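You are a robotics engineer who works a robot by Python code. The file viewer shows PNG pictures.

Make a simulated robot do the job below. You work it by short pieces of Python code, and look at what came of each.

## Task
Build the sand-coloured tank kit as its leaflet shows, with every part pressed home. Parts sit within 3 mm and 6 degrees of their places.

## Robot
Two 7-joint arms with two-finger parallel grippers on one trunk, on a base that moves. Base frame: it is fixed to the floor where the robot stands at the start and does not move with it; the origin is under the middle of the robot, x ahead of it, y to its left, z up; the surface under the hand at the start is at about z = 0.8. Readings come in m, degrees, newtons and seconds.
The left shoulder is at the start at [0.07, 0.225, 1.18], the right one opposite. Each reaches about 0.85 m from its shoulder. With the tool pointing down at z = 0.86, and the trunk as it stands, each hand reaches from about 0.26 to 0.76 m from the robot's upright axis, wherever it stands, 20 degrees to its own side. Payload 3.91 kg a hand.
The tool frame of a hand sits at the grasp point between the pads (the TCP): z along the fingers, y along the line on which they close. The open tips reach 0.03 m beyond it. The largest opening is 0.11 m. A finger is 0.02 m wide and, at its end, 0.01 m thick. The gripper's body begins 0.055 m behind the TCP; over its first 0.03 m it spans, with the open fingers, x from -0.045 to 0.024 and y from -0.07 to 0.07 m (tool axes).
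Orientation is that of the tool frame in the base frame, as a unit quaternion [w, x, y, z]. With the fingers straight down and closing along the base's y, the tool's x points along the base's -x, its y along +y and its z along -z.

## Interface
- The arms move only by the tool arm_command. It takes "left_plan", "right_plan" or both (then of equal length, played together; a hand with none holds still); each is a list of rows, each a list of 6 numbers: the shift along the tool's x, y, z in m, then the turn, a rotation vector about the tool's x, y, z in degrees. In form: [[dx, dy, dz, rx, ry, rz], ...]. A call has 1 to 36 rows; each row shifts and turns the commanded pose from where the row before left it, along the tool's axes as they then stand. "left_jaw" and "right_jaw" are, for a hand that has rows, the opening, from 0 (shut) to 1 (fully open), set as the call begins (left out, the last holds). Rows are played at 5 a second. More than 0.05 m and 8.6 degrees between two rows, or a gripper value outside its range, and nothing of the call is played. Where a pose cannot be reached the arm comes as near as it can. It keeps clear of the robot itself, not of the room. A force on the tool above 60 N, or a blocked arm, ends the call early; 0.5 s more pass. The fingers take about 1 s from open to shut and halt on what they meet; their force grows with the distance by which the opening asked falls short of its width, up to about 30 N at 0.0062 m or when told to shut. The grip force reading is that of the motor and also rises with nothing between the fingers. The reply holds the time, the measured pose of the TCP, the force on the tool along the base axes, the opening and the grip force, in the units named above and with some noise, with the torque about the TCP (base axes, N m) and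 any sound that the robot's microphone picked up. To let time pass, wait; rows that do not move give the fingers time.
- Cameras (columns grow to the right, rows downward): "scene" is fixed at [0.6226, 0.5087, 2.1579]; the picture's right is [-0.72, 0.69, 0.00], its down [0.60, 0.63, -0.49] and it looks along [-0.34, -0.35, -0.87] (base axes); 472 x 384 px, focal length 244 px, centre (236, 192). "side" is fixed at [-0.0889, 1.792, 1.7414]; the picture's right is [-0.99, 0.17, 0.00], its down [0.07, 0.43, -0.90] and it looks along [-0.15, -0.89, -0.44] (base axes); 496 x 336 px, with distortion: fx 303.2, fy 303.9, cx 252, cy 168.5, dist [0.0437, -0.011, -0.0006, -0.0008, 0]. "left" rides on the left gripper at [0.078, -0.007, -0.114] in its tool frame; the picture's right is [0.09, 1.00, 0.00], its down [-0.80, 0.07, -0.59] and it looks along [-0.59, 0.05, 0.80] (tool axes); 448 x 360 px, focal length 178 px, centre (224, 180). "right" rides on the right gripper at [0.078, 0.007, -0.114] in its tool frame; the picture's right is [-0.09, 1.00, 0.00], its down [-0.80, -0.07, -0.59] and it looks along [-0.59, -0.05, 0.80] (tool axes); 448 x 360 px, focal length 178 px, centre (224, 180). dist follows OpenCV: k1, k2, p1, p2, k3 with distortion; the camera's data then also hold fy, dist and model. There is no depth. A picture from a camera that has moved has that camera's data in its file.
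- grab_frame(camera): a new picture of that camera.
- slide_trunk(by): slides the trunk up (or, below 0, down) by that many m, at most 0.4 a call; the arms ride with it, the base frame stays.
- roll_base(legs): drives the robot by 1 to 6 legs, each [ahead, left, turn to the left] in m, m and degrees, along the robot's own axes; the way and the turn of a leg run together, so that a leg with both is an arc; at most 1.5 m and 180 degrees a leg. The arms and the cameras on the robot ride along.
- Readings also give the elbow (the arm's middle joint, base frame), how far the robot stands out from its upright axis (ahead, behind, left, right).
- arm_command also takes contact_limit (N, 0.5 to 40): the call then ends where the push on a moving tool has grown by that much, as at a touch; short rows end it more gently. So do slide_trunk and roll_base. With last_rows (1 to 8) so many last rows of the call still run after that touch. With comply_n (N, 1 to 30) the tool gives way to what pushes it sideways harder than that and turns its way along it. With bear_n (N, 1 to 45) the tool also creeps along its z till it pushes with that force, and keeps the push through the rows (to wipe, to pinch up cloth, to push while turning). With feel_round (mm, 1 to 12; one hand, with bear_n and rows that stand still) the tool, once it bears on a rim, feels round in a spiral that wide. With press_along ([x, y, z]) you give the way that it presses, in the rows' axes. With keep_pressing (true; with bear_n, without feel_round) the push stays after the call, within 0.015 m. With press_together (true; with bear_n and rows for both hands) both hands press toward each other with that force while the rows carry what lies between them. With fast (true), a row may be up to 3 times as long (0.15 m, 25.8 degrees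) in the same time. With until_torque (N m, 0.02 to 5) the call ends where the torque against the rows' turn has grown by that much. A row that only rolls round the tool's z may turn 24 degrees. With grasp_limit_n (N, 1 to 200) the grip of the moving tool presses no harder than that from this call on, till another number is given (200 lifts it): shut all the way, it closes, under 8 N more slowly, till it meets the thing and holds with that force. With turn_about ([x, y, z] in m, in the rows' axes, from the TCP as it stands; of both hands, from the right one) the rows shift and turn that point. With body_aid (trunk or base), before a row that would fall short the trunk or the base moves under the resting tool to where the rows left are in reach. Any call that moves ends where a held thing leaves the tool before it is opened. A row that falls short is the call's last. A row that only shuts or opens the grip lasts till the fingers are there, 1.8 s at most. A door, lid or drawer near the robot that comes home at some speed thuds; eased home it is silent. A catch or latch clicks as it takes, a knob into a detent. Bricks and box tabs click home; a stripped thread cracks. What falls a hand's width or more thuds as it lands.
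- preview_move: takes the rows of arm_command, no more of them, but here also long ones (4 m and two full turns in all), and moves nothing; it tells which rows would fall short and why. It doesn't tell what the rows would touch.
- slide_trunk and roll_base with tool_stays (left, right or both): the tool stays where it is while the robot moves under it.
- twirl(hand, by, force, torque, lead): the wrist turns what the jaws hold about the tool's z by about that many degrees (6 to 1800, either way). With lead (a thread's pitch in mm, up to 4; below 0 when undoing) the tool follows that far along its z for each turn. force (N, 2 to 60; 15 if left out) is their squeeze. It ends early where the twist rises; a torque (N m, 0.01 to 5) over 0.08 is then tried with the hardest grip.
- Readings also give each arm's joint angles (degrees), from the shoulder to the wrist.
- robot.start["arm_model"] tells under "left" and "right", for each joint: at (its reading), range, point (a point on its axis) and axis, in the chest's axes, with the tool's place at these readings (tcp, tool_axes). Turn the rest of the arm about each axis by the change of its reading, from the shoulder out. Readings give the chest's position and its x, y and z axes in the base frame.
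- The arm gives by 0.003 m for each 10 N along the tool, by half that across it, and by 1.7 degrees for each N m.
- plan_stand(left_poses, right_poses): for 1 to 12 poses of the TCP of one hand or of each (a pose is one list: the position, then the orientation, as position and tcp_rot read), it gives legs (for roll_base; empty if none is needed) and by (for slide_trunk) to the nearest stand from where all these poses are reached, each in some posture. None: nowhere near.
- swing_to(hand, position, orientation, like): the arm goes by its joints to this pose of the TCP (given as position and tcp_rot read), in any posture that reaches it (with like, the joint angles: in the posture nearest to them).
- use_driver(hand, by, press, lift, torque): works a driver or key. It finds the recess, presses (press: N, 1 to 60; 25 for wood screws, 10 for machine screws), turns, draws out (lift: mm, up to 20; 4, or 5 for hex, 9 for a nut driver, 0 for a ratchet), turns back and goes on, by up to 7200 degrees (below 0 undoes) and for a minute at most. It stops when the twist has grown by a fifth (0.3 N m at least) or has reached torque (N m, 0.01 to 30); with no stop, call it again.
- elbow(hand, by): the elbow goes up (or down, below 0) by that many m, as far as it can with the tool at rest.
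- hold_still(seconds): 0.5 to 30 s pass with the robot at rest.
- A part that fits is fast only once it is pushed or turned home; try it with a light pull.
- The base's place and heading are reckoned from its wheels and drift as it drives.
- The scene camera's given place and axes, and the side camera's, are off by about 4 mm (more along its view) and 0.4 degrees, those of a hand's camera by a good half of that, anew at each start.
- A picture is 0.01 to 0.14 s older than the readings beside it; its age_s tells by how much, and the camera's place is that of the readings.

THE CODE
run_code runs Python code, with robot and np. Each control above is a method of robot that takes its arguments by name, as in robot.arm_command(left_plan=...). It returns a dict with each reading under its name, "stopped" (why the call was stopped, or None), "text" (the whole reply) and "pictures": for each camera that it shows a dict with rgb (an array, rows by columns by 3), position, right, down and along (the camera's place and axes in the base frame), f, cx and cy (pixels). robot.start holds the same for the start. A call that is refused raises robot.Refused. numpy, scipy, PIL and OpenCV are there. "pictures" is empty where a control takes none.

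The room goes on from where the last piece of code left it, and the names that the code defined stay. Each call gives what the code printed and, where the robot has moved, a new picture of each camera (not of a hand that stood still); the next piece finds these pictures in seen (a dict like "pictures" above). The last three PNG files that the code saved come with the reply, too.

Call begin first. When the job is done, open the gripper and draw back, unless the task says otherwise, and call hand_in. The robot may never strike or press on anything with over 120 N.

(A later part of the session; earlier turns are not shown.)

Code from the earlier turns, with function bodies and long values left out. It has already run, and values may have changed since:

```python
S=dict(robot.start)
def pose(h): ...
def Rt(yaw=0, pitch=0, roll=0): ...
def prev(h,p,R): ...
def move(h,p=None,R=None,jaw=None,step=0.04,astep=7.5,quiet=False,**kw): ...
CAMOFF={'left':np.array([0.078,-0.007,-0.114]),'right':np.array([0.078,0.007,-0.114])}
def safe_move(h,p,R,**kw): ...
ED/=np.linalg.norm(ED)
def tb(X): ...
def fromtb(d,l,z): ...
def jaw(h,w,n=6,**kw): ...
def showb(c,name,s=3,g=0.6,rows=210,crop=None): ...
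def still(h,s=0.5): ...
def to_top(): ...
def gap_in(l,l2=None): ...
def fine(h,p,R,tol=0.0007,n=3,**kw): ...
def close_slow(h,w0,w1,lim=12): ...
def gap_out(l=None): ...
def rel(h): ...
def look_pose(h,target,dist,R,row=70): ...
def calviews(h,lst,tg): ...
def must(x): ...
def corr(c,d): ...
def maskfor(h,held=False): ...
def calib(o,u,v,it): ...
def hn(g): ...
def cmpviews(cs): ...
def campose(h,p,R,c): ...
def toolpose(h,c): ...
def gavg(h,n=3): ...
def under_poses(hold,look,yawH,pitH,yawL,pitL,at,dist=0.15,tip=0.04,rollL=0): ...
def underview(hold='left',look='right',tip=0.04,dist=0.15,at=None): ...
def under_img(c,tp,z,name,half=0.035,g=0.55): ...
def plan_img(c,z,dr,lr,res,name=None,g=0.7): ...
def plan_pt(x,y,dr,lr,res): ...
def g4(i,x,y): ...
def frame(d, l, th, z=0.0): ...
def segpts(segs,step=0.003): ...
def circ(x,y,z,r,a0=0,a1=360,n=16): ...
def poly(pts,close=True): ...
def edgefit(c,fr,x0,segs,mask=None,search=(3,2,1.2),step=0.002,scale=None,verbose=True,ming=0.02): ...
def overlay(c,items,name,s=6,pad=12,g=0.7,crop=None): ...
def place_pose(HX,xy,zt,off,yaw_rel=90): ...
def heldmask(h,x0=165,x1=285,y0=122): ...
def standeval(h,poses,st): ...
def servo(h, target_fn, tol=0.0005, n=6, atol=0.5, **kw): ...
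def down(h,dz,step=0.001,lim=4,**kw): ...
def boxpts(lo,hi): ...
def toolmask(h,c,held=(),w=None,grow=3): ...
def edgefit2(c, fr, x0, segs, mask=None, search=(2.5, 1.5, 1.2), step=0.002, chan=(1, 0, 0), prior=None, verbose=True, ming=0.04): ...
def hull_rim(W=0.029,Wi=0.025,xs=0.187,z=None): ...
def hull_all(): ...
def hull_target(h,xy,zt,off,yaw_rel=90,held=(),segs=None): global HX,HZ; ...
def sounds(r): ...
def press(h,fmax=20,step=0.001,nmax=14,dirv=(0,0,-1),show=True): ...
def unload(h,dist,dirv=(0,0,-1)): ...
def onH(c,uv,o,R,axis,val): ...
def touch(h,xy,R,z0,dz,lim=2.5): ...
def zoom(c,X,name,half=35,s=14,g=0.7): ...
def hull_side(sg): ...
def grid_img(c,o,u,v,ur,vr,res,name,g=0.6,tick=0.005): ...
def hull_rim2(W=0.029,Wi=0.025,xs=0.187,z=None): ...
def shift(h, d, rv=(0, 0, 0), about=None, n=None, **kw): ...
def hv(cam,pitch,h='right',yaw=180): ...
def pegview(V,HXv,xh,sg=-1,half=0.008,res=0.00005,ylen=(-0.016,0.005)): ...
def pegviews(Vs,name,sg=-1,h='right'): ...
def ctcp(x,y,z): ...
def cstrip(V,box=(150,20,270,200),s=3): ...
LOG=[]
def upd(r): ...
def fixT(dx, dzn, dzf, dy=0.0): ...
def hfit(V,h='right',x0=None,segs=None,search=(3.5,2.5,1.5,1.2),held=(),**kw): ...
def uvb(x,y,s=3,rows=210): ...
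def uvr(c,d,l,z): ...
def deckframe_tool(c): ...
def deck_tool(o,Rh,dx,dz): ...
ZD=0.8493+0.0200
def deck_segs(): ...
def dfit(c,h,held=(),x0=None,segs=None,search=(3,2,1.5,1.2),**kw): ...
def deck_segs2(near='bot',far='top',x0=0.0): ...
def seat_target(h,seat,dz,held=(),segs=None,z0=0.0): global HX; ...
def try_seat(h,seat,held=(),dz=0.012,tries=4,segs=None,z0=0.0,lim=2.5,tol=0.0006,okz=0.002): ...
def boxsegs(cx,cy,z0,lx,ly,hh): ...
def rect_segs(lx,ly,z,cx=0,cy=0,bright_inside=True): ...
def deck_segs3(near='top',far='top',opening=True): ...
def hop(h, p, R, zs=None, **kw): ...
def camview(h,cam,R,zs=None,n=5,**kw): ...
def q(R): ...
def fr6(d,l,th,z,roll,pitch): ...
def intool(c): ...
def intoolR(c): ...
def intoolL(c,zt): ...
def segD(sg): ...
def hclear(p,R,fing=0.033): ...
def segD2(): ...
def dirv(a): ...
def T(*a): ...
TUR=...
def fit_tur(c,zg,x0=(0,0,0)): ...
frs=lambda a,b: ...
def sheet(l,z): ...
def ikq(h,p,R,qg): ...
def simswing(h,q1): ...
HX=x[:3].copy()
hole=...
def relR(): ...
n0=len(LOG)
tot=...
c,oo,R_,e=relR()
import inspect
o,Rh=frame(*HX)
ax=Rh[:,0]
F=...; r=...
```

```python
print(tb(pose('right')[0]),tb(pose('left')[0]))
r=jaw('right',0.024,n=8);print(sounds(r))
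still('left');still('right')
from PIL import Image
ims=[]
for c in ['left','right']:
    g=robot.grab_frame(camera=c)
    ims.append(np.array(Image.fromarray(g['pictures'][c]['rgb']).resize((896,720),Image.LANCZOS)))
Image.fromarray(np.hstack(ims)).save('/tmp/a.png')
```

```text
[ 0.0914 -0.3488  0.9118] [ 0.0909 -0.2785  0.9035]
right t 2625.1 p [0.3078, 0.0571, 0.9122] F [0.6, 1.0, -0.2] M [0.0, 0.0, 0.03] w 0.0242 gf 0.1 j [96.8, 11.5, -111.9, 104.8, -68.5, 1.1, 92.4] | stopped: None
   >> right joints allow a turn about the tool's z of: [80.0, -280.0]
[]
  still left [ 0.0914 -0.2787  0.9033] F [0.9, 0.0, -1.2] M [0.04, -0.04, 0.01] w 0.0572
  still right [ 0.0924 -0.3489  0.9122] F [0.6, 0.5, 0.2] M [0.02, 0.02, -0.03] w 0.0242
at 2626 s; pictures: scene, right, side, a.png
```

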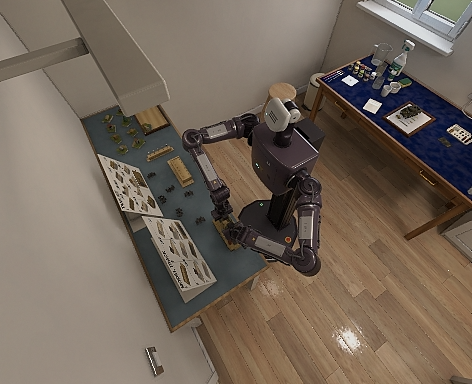

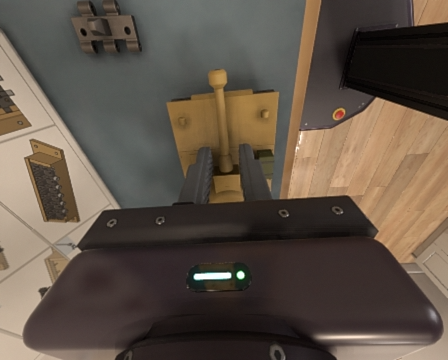

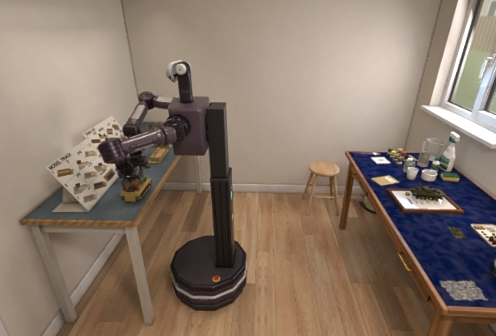

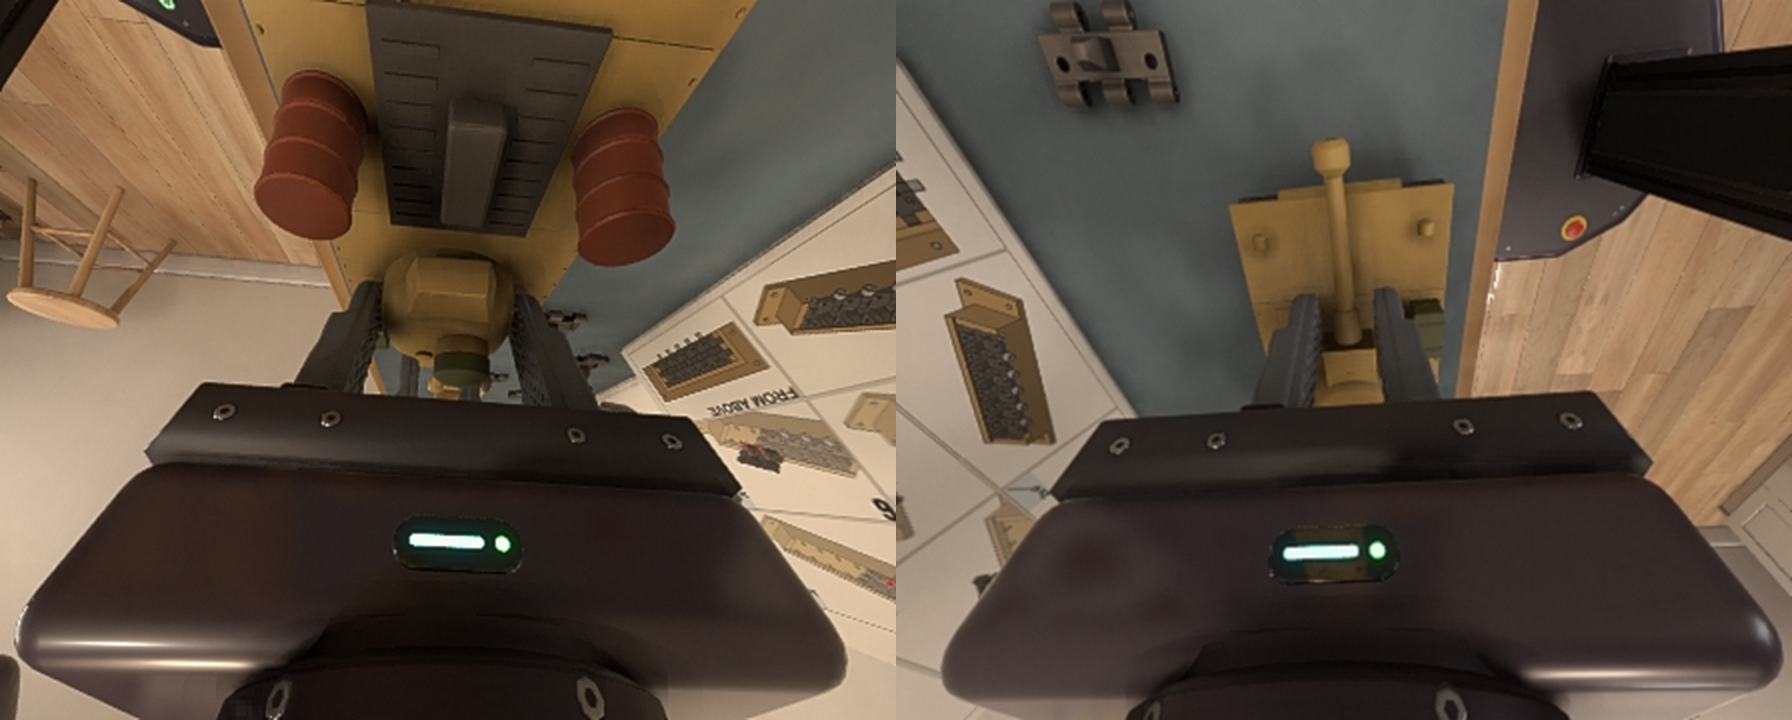

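```python
p,R=pose('right')
r=move('right',p+np.array([0,0,0.03]),R,step=0.005,contact_limit=3);print(sounds(r))
p,R=pose('right')
if not r['stopped']:
    r=move('right',p+np.array([0,0,0.05])+ax*0.02,R,step=0.01,contact_limit=3);print(sounds(r))
still('left')
ims=[]
for c in ['left','right']:
    g=robot.grab_frame(camera=c)
    ims.append(np.array(Image.fromarray(g['pictures'][c]['rgb']).resize((896,720),Image.LANCZOS)))
Image.fromarray(np.hstack(ims)).save('/tmp/a.png')
```

```text
right t 2627.9 p [0.3069, 0.0567, 0.9428] F [-1.1, -0.4, 0.2] M [-0.01, -0.01, 0.04] w 0.0242 gf 0.1 j [99.7, 12.7, -108.8, 106.9, -71.3, 4.0, 93.4] | stopped: None
   >> right joints allow a turn about the tool's z of: [80.0, -290.0]
   err mm [-0.9 -0.4  0.6] deg [0. 0. 0.]
[]
right t 2630.4 p [0.3024, 0.0367, 0.9936] F [0.6, 0.8, -0.5] M [-0.03, 0.0, -0.02] w 0.0242 gf 0.1 j [107.8, 17.2, -108.0, 112.6, -71.9, 10.6, 94.5] | stopped: None
   >> right joints allow a turn about the tool's z of: [80.0, -290.0]
   err mm [-0.1846 -0.4711  0.8   ] deg [ 0.07 -0.09  0.  ]
[]
  still left [ 0.0912 -0.2788  0.9033] F [0.1, -0.9, -1.0] M [0.03, -0.04, -0.01] w 0.0572
at 2631 s; pictures: scene, right, side, a.png
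```

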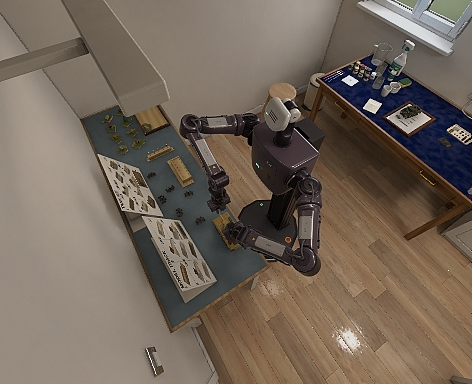

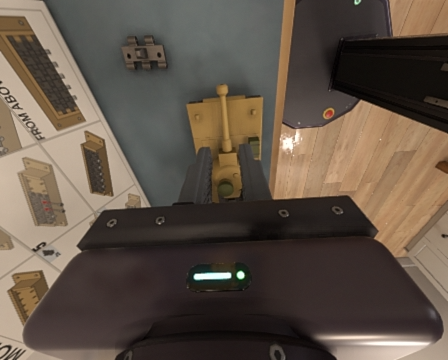

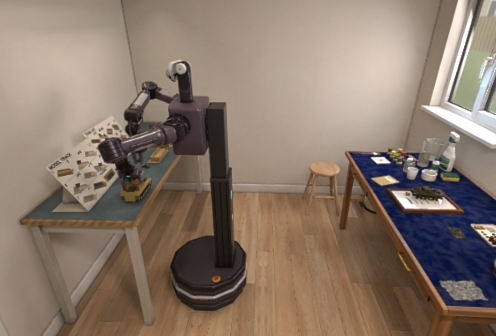

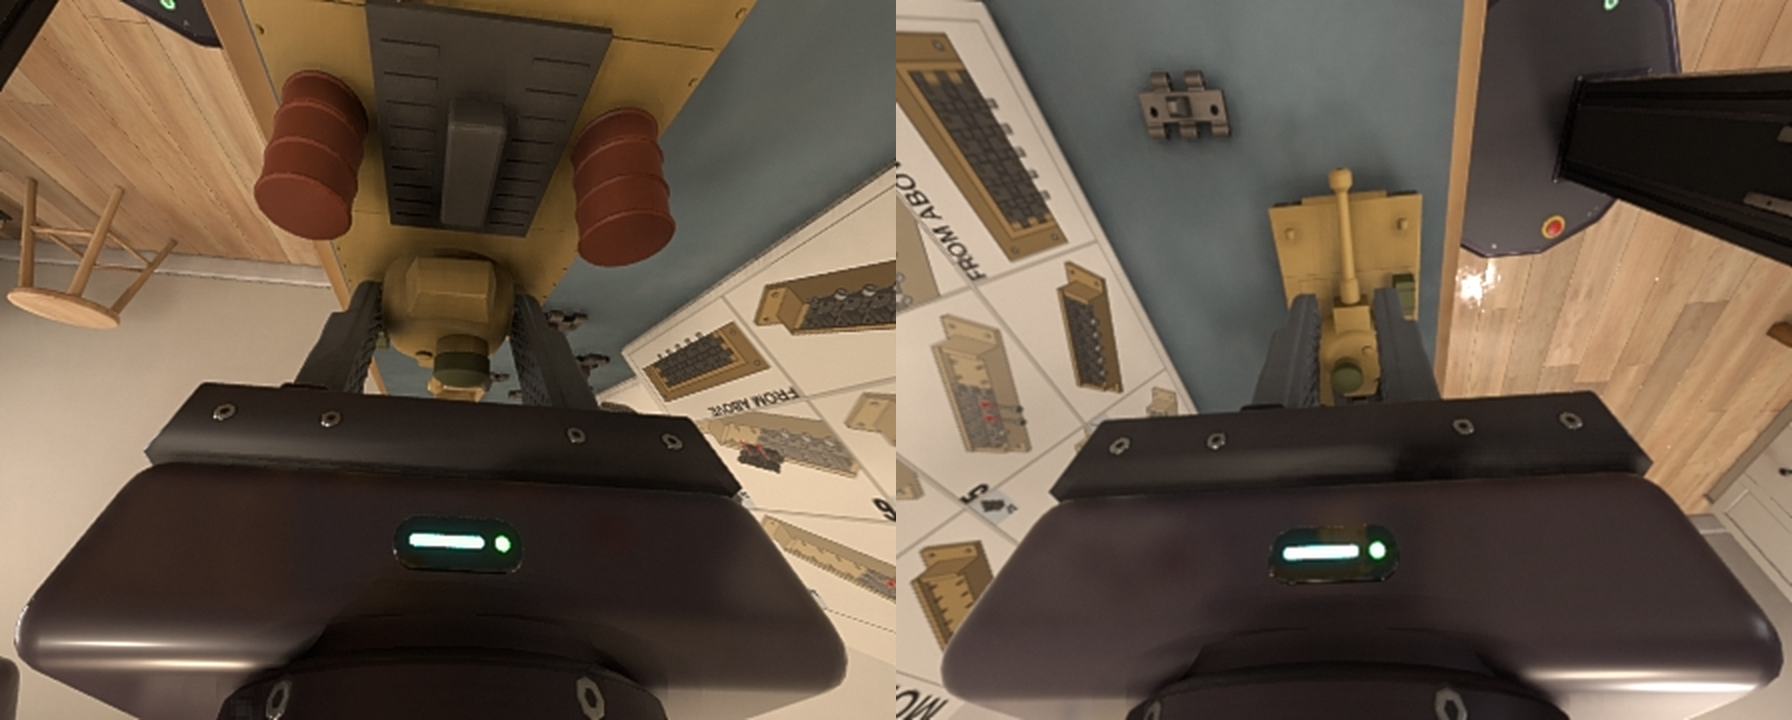

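```python
r=jaw('left',0.072,n=8);print(sounds(r))
g=robot.grab_frame(camera='left');im0=np.array(Image.fromarray(g['pictures']['left']['rgb']).resize((896,720),Image.LANCZOS))
p,R=pose('left')
r=move('left',p-R[:,2]*0.02+np.array([0,0,0.02]),R,step=0.005,contact_limit=3);print(sounds(r))
if not r['stopped']:
    p,R=pose('left')
    r=move('left',p-R[:,2]*0.03+np.array([0,0,0.03]),R,step=0.01,contact_limit=3);print(sounds(r))
g=robot.grab_frame(camera='left');im1=np.array(Image.fromarray(g['pictures']['left']['rgb']).resize((896,720),Image.LANCZOS))
Image.fromarray(np.hstack([im0,im1])).save('/tmp/a.png')
```

```text
left t 2633.1 p [0.3215, 0.1261, 0.903] F [0.0, 0.4, 0.5] M [-0.03, 0.01, 0.0] w 0.0721 gf 0.1 j [89.6, 52.7, -118.0, 118.4, -34.0, 3.6, 60.0] | stopped: None
   >> left joints allow a turn about the tool's z of: [240.0, -120.0]
[]
left t 2635.0 p [0.3251, 0.1379, 0.9396] F [0.1, -0.1, -0.6] M [-0.02, 0.04, 0.0] w 0.0721 gf 0.0 j [94.0, 57.1, -115.6, 122.3, -38.9, 6.5, 61.9] | stopped: None
   >> left joints allow a turn about the tool's z of: [240.0, -110.0]
   err mm [1.1399 0.666  0.1689] deg [-0.09 -0.07  0.03]
[]
left t 2637.7 p [0.3269, 0.1548, 0.9942] F [0.8, -0.1, -0.1] M [0.02, -0.01, 0.0] w 0.0721 gf 0.0 j [100.5, 62.9, -111.1, 126.7, -46.3, 12.4, 65.2] | stopped: None
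   >> left joints allow a turn about the tool's z of: [240.0, -110.0]
   err mm [-1.8529  0.1606 -0.0262] deg [0.06 0.1  0.04]
[]
at 2638 s; pictures: scene, left, side, a.png
```

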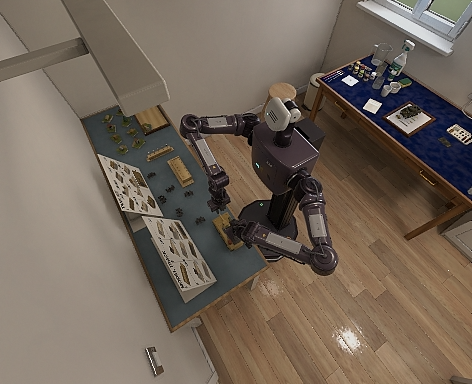

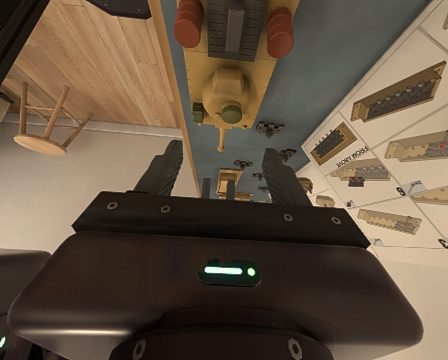

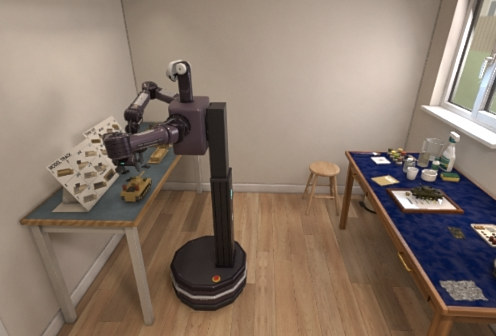

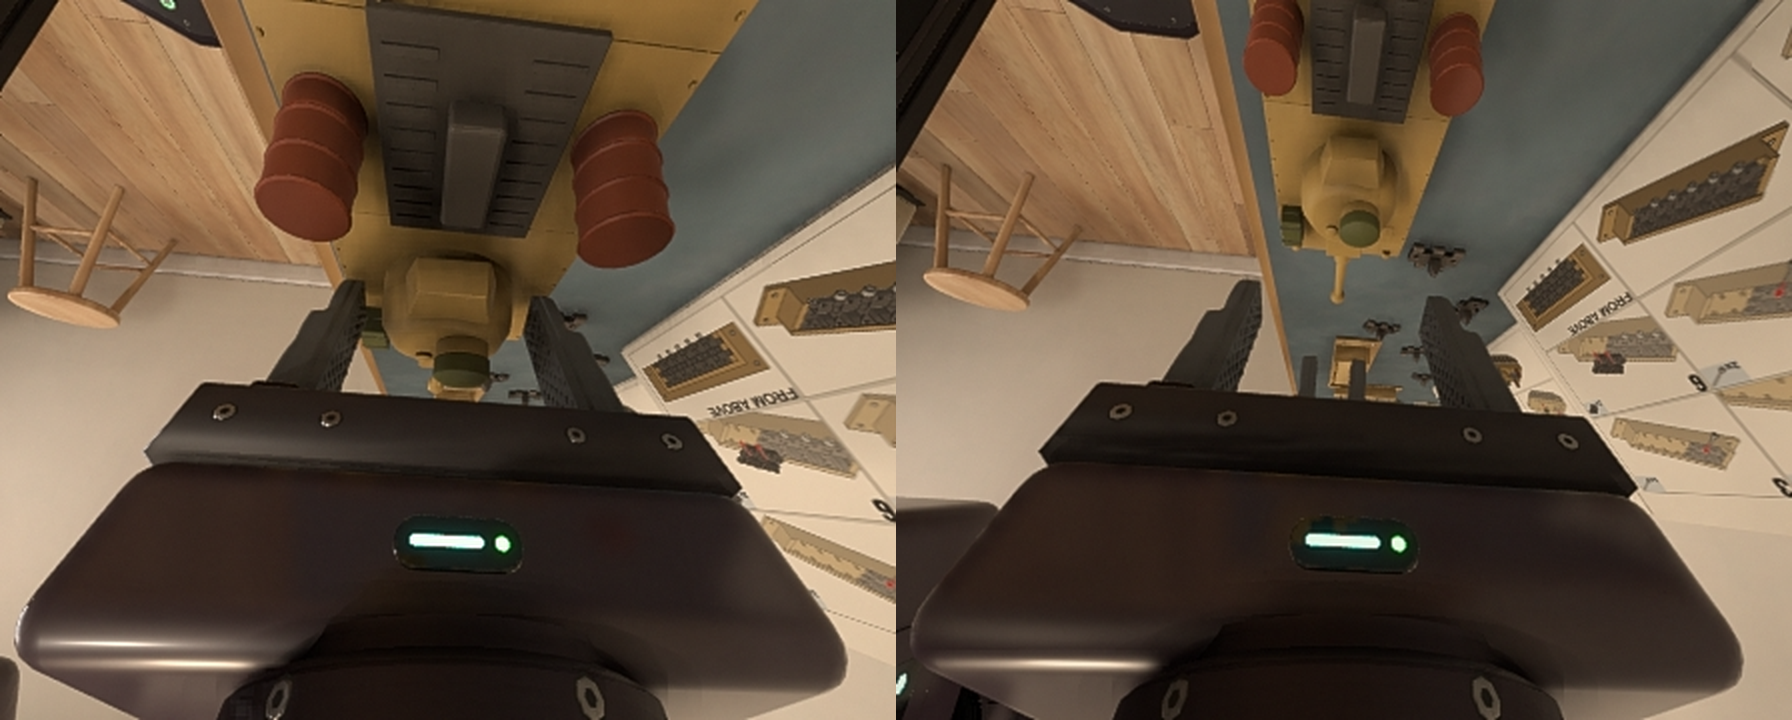

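```python
p,R=pose('left')
r=safe_move('left',p-ax*0.14+np.array([0,0,0.03]),R,quiet=True,step=0.02)
p,R=pose('right')
r=jaw('right',0.11,n=6)
r=safe_move('right',p-ax*0.04,R,quiet=True,step=0.02)
upd(robot.hold_still(seconds=0.5))
c=gavg('right',5)
showb(c,'/tmp/a.png',s=5,crop=(120,0,330,180))
print(tb(c['position']))
res=dfit(c,'right');print(res)
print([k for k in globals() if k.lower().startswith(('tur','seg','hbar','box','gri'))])
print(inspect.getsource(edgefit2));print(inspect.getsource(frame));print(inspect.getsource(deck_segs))
```

```text
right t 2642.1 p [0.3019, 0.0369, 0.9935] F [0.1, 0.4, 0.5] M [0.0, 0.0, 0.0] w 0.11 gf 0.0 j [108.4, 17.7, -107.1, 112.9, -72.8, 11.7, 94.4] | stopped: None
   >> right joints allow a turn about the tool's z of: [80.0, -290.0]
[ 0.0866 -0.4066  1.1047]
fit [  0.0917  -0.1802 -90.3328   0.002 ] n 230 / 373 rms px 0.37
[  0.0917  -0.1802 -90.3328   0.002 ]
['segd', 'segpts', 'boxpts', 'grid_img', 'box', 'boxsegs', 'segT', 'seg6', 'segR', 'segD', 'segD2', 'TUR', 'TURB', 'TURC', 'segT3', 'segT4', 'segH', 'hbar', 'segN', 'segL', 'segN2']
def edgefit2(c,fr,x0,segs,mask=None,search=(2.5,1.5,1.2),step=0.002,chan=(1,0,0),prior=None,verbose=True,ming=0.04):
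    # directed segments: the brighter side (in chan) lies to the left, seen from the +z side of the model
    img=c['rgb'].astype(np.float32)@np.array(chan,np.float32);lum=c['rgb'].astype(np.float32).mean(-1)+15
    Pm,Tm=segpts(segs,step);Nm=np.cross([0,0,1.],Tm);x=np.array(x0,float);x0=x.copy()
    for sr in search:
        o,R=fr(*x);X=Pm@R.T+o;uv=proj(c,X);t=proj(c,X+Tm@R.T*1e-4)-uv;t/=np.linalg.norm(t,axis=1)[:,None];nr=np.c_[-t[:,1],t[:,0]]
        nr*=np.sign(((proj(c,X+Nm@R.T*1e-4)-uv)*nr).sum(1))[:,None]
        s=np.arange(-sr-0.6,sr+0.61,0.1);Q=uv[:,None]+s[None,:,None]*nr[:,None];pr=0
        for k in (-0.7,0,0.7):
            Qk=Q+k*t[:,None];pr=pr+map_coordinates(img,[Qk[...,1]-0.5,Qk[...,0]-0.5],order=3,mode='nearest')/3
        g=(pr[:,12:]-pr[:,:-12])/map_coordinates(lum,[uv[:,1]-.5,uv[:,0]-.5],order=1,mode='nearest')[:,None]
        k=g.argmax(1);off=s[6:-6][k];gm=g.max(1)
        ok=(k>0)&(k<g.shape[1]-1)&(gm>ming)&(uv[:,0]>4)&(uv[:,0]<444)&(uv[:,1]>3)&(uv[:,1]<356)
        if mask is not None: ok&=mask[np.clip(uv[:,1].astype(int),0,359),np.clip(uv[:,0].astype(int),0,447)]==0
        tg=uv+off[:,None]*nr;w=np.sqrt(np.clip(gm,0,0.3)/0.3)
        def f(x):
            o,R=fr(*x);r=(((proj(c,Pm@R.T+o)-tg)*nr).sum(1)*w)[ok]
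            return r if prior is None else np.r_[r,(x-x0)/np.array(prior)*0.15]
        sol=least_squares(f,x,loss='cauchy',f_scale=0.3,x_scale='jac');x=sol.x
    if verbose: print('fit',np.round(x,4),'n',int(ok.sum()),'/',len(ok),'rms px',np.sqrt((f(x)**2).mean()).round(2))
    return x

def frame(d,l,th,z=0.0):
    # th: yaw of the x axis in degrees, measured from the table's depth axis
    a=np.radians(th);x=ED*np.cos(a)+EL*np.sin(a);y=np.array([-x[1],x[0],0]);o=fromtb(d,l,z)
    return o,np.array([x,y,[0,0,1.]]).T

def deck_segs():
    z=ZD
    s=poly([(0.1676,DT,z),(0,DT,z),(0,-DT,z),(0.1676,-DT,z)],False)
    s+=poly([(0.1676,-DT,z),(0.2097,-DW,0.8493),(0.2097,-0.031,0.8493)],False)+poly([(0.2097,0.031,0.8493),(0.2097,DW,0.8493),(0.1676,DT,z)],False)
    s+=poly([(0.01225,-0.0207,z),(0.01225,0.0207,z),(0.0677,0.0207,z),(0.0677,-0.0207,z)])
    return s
at 2644 s; pictures: scene, right, left, side, a.png
```

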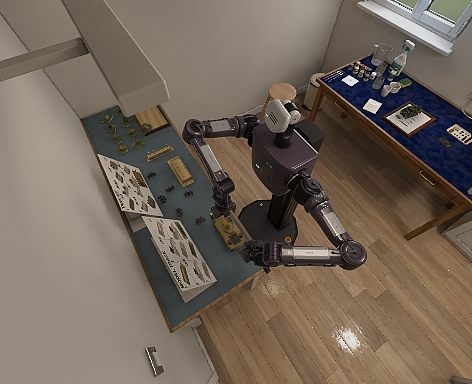

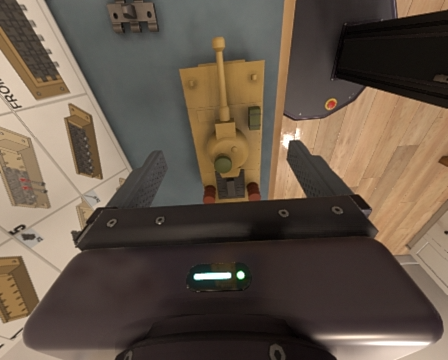

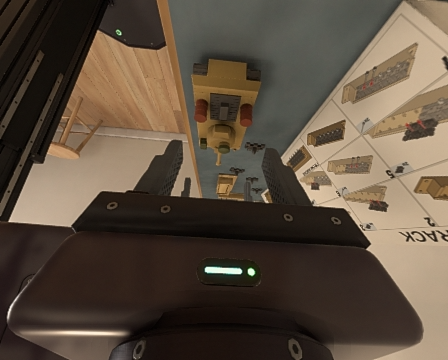

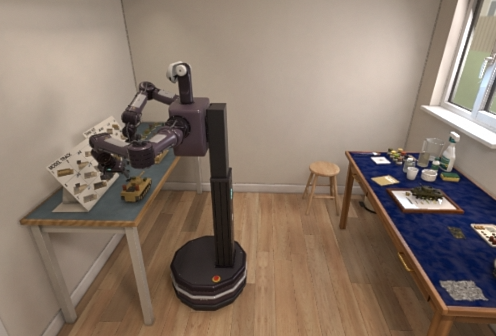

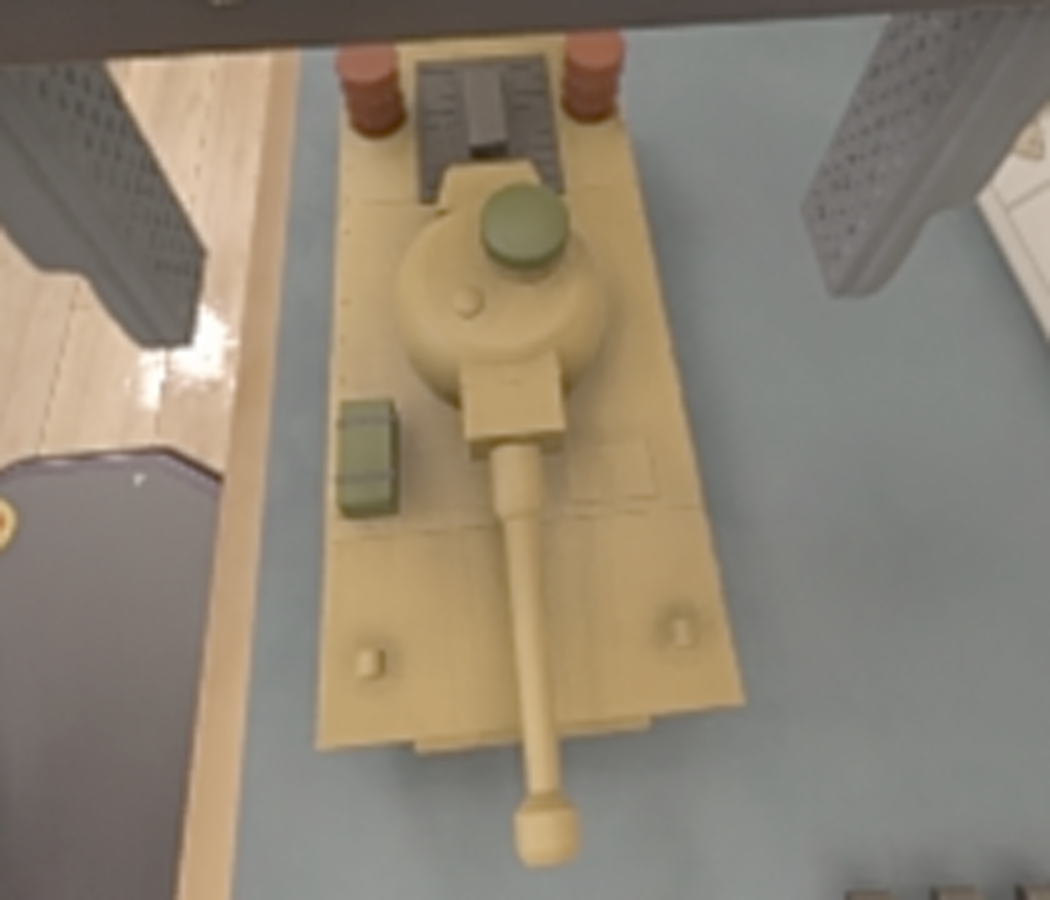

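```python
yt=np.degrees(np.arctan2(ED[1],ED[0]));print(yt)
for h in ['right','left']:
  for pitch in (45,60,70):
    for yaw in (0,20,-20):
        R=Rt(yt+yaw,pitch)
        p=fromtb(0.085,-0.31,0.99)
        r=prev(h,p,R)
        print(h,pitch,yaw,tb(p+R@CAMOFF[h]),r['text'][:150].replace('\n',' '))
```

```text
-12.006708309407468
right 45 0 [-0.0508 -0.303   1.0155] right hand would fall short: row 10, 11, 12, 13, 14 (row 10: joint 5, 7 at its end (1 is at the shoulder); short by 0.001 m and 4.0 degrees; another p
right 45 20 [-0.045  -0.3499  1.0155] right hand would fall short: row 11 (row 11: joint 5, 7 at its end (1 is at the shoulder); short by 0.003 m and 8.0 degrees; another posture of the ar
right 45 -20 [-0.0402 -0.257   1.0155] right hand would fall short: row 10, 11, 12, 13, 14, 15, 16 (row 10: joint 5, 7 at its end (1 is at the shoulder); short by 0.002 m and 7.0 degrees; t
right 60 0 [-0.0527 -0.303   0.9795] right hand would fall short: row 10, 11, 12, 13, 14 (row 10: joint 5, 7 at its end (1 is at the shoulder); short by 0.003 m and 8.0 degrees; another p
right 60 20 [-0.0468 -0.3505  0.9795] every row is in reach
right 60 -20 [-0.042  -0.2563  0.9795] right hand would fall short: row 10, 11, 12, 13, 14, 15, 16, 17 (row 10: joint 5, 7 at its end (1 is at the shoulder); short by 0.002 m and 7.0 degree
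right 70 0 [-0.0488 -0.303   0.9557] right hand would fall short: row 10, 11, 12, 13, 14, 15 (row 10: joint 5, 7 at its end (1 is at the shoulder); short by 0.001 m and 6.0 degrees; anoth
right 70 20 [-0.0431 -0.3492  0.9557] every row is in reach
right 70 -20 [-0.0383 -0.2577  0.9557] right hand would fall short: row 9, 10, 11, 12, 13, 14, 15, 16, 17 (row 9: joint 5, 7 at its end (1 is at the shoulder); short by 0.002 m and 4.0 degr
left 45 0 [-0.0508 -0.317   1.0155] left hand would fall short: row 8, 9, 12, 13 (row 8: joint 4, 5 at its end (1 is at the shoulder); short by 0.007 m and 4.0 degrees; another posture o
left 45 20 [-0.0402 -0.363   1.0155] left hand would fall short: row 7, 8, 9, 10, 11, 12, 13, 14, 15 (row 7: joint 4, 5 at its end (1 is at the shoulder); short by 0.003 m and 2.0 degrees
left 45 -20 [-0.045  -0.2701  1.0155] every row is in reach
left 60 0 [-0.0527 -0.317   0.9795] left hand would fall short: row 7, 8, 9, 10, 11, 12, 13 (row 7: joint 4, 5 at its end (1 is at the shoulder); short by 0.01 m and 5.0 degrees; another
left 60 20 [-0.042  -0.3637  0.9795] left hand would fall short: row 6, 7, 8, 9, 10, 11, 12, 13, 14, 15 (row 6: joint 4 at its end (1 is at the shoulder); short by 0.012 m and 7.0 degrees
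left 60 -20 [-0.0468 -0.2695  0.9795] left hand would fall short: row 8, 9, 10 (row 8: the arm would meet the robot's body; short by 0.016 m and 6.0 degrees; another posture of the arm rea
left 70 0 [-0.0488 -0.317   0.9557] left hand would fall short: row 6, 7, 8, 9, 10, 11, 12, 13 (row 6: joint 4 at its end (1 is at the shoulder); short by 0.014 m and 6.0 degrees; anothe
left 70 20 [-0.0383 -0.3623  0.9557] left hand would fall short: row 6, 7, 8, 9, 10, 11, 12, 13, 14, 15, 16 (row 6: joint 4 at its end (1 is at the shoulder); short by 0.011 m and 6.0 deg
left 70 -20 [-0.0431 -0.2708  0.9557] left hand would fall short: row 8, 9, 10, 11 (row 8: the arm would meet the robot's body; short by 0.008 m and 3.0 degrees; another posture of the arm
at 2644 s; pictures: scene, side
```

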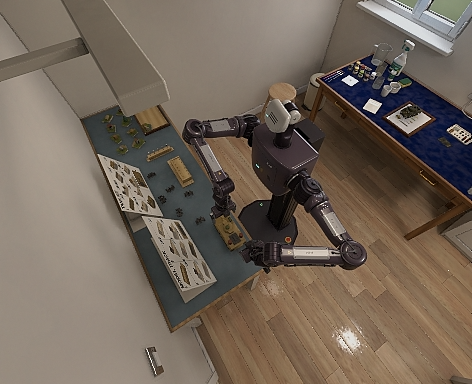

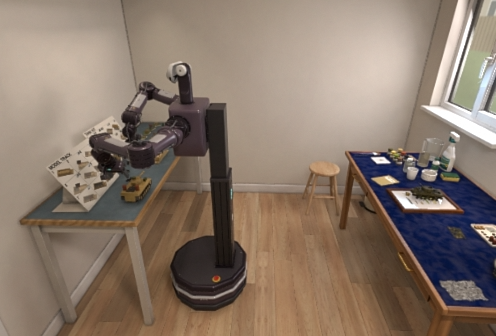

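```python
R=Rt(yt+20,70)
p0,R0=pose('right')
must(safe_move('right',fromtb(0.09,-0.36,1.03),R0,quiet=True,step=0.02))
r=safe_move('right',fromtb(0.085,-0.31,1.02),R,quiet=True,step=0.02,astep=5)
if r is not None:
    r=safe_move('right',fromtb(0.085,-0.31,0.965),R,quiet=True,step=0.01,contact_limit=3)
    upd(robot.hold_still(seconds=0.5))
    c=gavg('right',6);cS1=c
    print(tb(c['position']),S['right_joint angles'],S['right_elbow'])
    showb(c,'/tmp/a.png',s=4,rows=210)
```

```text
[-0.0431 -0.3506  0.9296] [80.5, 12.5, -117.5, 126.2, -57.5, -94.9, 167.0] [0.226, -0.2037, 1.1893]
at 2653 s; pictures: scene, right, side, a.png
```

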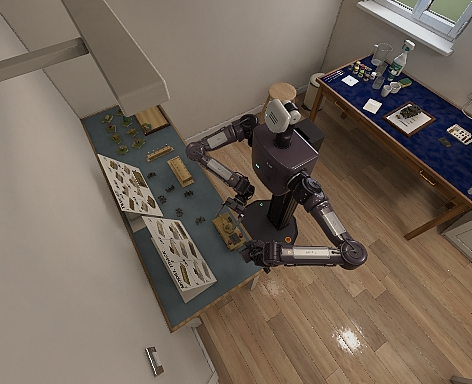

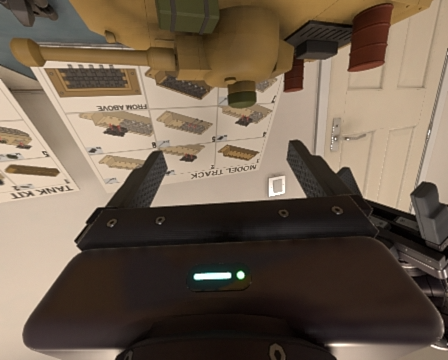

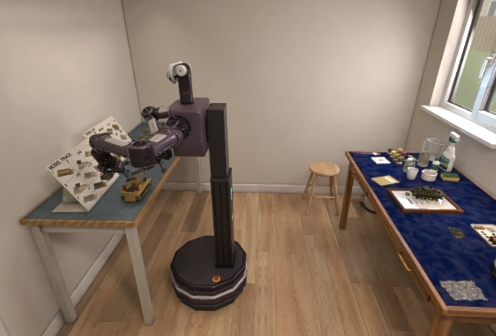

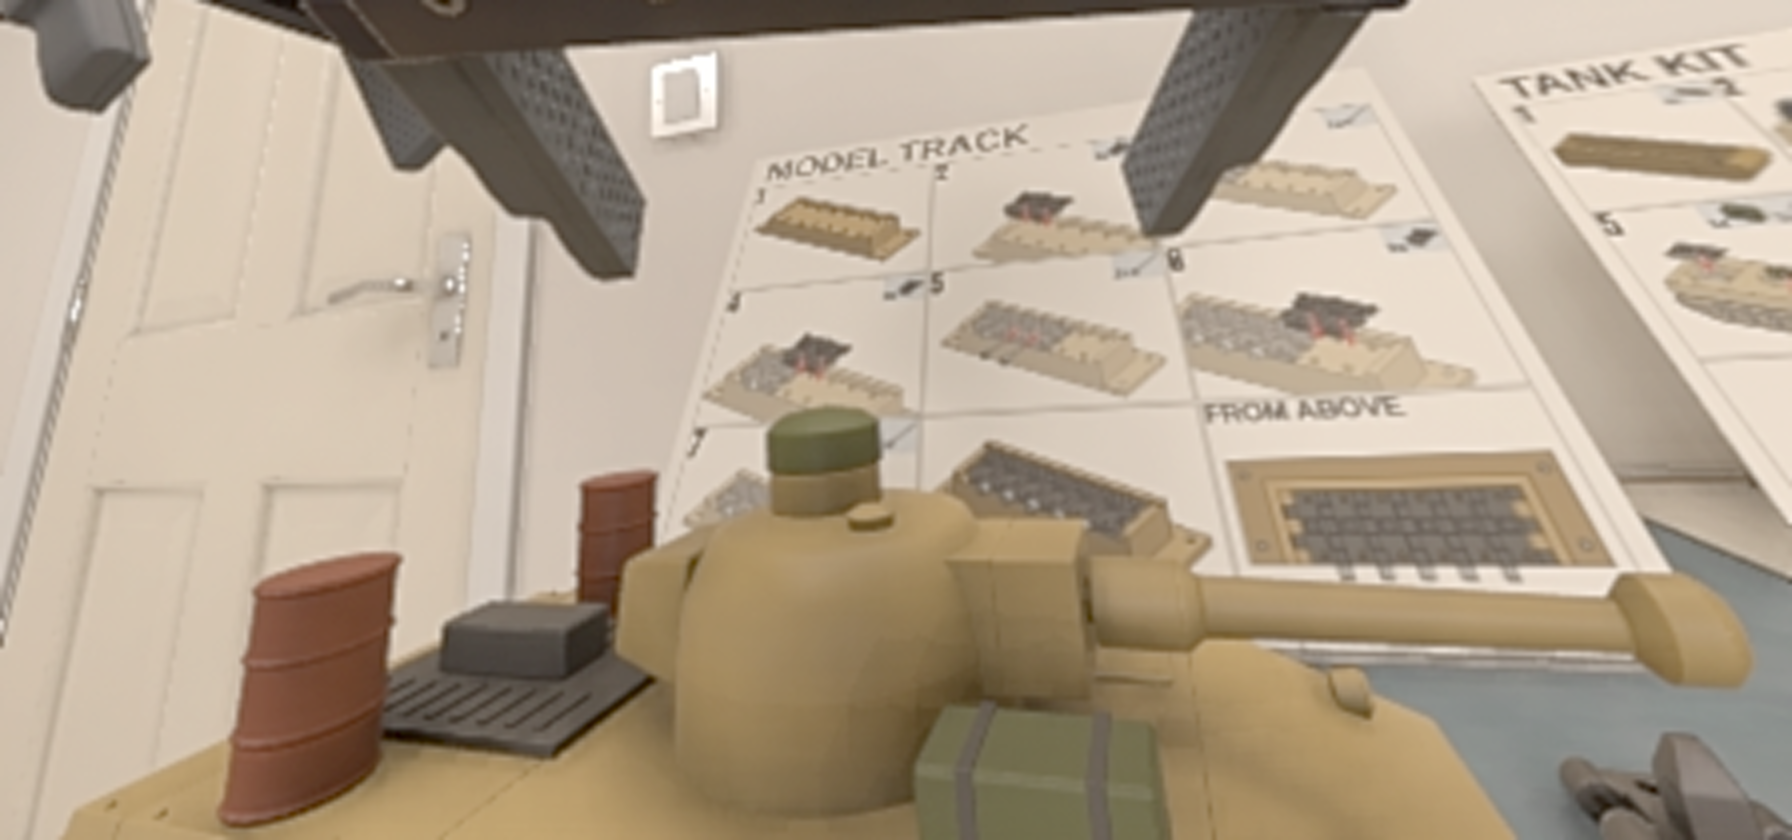

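```python
for pitch,dep,z in [(48,0.06,0.965),(52,0.07,0.965),(55,0.08,0.965)]:
    R=Rt(yt+25,pitch)
    r=safe_move('right',fromtb(dep,-0.30,z),R,quiet=True,step=0.01,astep=3,contact_limit=3)
    if r is not None:break
upd(robot.hold_still(seconds=0.5))
c=gavg('right',6);cS2=c
print(tb(c['position']),S['right_joint angles'],S['right_elbow'])
showb(c,'/tmp/a.png',s=4,rows=210)
```

```text
[-0.0685 -0.3513  0.9798] [38.6, 23.9, -72.1, 130.0, -65.2, -83.8, 122.4] [0.1047, -0.2363, 1.0313]
at 2656 s; pictures: scene, right, side, a.png
```

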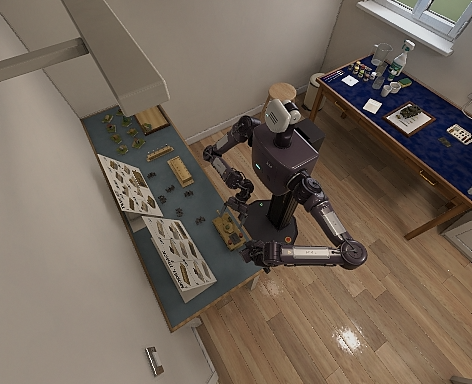

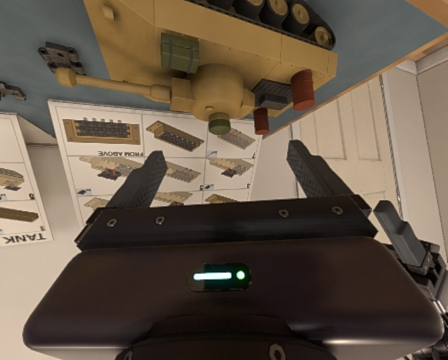

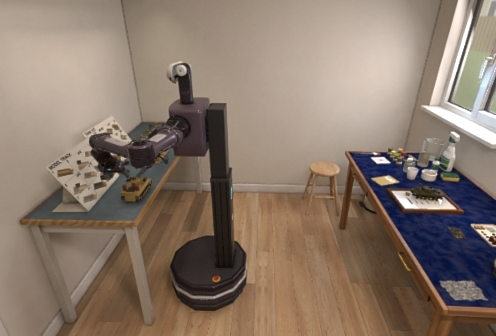

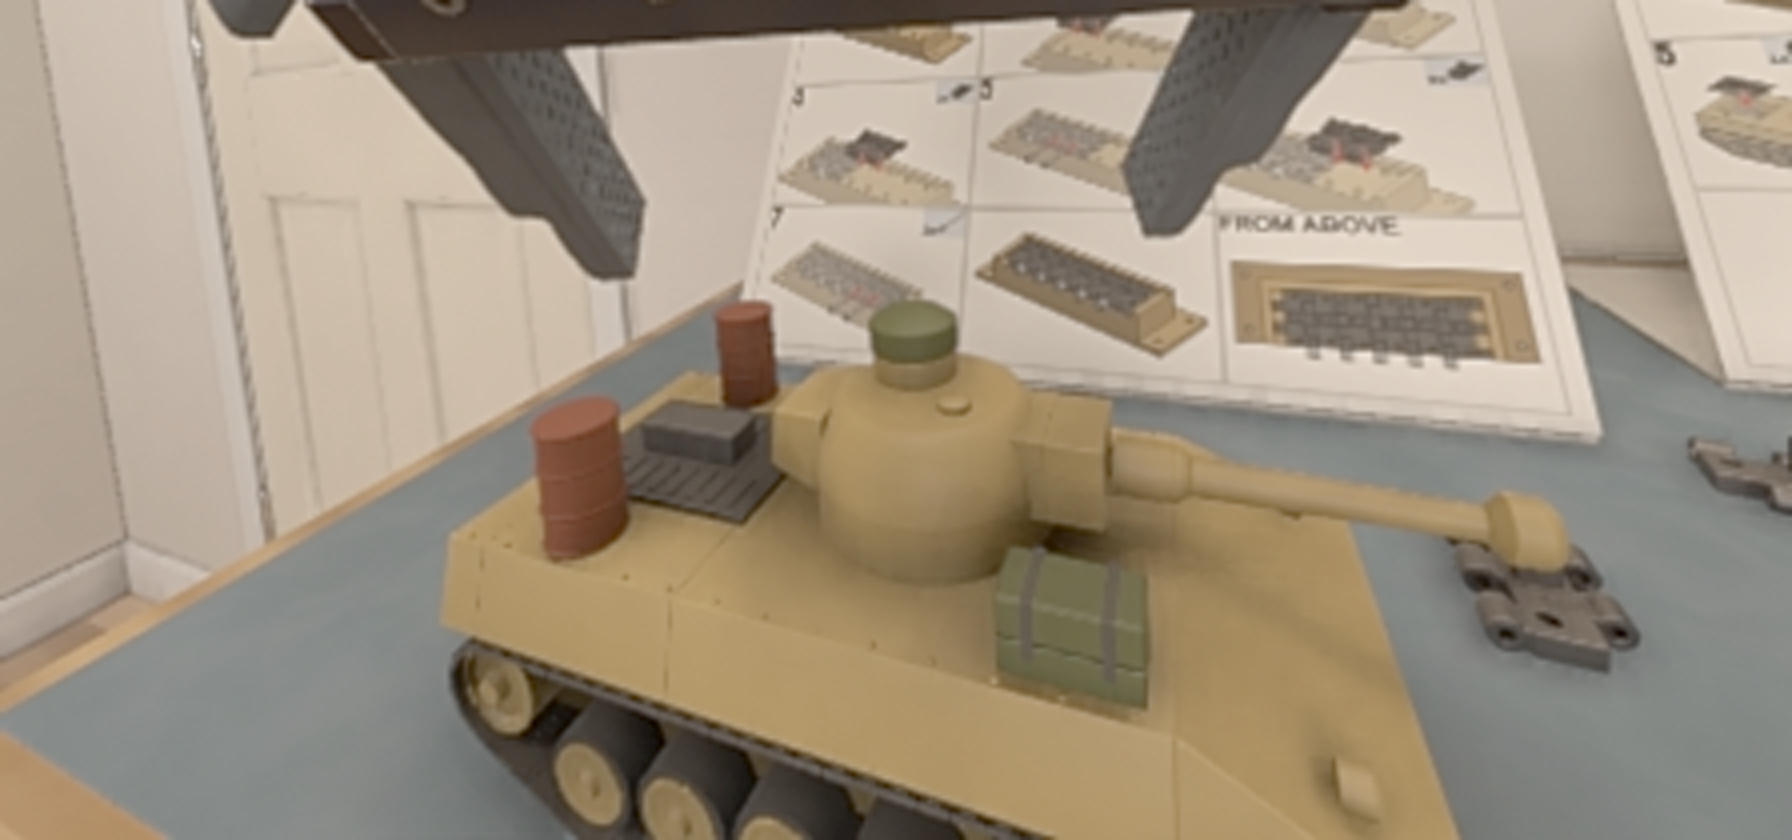

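```python
print(len(LOG))
for l in LOG: print(l)
import types
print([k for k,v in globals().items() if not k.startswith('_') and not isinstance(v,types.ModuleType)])
import os,glob
fs=sorted(glob.glob('/tmp/*.png'),key=os.path.getmtime);print(len(fs),fs)
```

```text
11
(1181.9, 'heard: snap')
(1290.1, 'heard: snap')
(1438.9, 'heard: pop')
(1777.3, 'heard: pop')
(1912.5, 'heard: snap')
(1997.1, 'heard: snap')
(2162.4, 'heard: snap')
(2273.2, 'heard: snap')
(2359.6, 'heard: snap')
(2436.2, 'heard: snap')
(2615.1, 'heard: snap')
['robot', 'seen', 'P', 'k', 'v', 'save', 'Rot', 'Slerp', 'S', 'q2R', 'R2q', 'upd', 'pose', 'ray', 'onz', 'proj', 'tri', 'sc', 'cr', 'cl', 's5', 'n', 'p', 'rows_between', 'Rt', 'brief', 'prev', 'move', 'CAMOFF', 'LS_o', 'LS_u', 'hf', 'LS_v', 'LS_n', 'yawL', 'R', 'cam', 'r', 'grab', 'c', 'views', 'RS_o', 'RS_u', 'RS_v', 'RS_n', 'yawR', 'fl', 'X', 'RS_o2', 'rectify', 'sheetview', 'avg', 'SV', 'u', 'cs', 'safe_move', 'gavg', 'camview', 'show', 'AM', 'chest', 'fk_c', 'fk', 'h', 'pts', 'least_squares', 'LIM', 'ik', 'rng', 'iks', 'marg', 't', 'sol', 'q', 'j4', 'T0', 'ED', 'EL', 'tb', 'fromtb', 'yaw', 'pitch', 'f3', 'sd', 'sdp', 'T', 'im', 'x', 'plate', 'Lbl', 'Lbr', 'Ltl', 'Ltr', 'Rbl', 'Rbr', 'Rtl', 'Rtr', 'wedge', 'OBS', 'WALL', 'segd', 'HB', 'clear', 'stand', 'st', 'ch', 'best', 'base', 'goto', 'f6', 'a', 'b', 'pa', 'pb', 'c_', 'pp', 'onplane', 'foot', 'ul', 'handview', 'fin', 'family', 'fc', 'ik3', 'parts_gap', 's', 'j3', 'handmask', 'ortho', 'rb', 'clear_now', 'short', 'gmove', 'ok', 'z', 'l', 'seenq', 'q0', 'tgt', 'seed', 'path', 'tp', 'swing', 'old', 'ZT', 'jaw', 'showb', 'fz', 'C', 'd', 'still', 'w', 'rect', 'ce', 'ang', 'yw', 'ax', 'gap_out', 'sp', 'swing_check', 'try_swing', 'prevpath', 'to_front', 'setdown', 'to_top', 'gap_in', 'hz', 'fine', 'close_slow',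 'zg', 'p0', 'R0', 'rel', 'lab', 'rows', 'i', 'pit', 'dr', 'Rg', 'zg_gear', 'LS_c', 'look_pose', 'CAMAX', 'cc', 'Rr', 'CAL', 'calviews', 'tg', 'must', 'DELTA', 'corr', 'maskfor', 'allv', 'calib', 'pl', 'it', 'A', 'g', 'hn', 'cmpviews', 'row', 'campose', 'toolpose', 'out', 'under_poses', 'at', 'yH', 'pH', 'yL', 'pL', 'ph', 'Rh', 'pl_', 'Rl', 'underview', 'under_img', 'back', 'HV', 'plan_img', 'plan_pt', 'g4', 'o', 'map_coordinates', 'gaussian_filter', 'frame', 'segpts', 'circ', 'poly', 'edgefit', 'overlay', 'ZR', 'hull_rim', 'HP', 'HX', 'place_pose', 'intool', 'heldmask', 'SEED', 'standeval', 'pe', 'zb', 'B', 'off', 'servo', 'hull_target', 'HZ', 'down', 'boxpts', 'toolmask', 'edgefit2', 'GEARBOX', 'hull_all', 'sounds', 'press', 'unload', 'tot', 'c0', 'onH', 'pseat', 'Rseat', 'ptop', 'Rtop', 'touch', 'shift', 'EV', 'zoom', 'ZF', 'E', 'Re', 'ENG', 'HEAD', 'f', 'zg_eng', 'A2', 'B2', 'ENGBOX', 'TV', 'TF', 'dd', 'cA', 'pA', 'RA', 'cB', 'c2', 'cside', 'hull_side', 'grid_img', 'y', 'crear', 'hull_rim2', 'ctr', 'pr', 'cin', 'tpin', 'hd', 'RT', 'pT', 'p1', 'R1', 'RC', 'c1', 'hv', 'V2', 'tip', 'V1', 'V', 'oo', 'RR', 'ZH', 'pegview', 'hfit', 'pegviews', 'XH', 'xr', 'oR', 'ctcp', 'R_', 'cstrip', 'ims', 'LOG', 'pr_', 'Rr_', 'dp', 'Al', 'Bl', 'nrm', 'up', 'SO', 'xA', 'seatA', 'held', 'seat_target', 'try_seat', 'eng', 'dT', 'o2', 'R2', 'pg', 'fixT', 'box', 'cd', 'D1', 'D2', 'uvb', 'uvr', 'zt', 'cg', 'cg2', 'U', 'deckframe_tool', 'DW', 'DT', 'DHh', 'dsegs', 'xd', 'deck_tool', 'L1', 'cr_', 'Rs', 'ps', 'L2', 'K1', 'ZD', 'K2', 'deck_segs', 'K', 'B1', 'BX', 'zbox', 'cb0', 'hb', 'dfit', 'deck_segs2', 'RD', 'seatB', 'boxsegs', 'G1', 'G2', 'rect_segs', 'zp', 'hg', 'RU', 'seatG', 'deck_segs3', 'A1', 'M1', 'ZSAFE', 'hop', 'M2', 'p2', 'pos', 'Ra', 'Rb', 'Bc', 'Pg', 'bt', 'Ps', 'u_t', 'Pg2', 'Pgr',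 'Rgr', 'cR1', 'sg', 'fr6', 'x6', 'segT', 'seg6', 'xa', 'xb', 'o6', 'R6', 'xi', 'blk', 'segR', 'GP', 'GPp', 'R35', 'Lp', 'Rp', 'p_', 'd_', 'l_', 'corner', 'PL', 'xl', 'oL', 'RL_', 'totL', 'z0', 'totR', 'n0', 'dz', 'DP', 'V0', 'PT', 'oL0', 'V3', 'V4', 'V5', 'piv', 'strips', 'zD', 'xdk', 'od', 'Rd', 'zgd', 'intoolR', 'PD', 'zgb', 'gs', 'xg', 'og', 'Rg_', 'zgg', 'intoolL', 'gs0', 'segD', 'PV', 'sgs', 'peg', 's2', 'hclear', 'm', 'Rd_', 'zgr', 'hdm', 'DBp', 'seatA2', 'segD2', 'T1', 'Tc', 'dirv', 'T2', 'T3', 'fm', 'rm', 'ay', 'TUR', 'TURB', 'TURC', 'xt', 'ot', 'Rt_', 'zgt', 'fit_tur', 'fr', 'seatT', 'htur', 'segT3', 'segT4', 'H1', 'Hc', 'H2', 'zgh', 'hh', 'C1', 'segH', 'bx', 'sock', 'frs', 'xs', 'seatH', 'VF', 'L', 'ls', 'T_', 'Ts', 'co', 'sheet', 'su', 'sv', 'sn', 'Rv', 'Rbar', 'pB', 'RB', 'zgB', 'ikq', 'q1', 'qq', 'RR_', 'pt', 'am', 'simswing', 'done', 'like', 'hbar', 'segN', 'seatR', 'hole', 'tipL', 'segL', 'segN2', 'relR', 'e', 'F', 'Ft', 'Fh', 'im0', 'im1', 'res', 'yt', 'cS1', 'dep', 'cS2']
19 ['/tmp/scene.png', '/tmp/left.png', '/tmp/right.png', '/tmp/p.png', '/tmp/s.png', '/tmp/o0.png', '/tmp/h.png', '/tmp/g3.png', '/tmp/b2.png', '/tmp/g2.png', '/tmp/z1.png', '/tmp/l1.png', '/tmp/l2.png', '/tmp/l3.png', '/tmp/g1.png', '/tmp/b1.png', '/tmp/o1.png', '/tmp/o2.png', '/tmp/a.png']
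at 2656 s; pictures: none, as the robot has not moved
```

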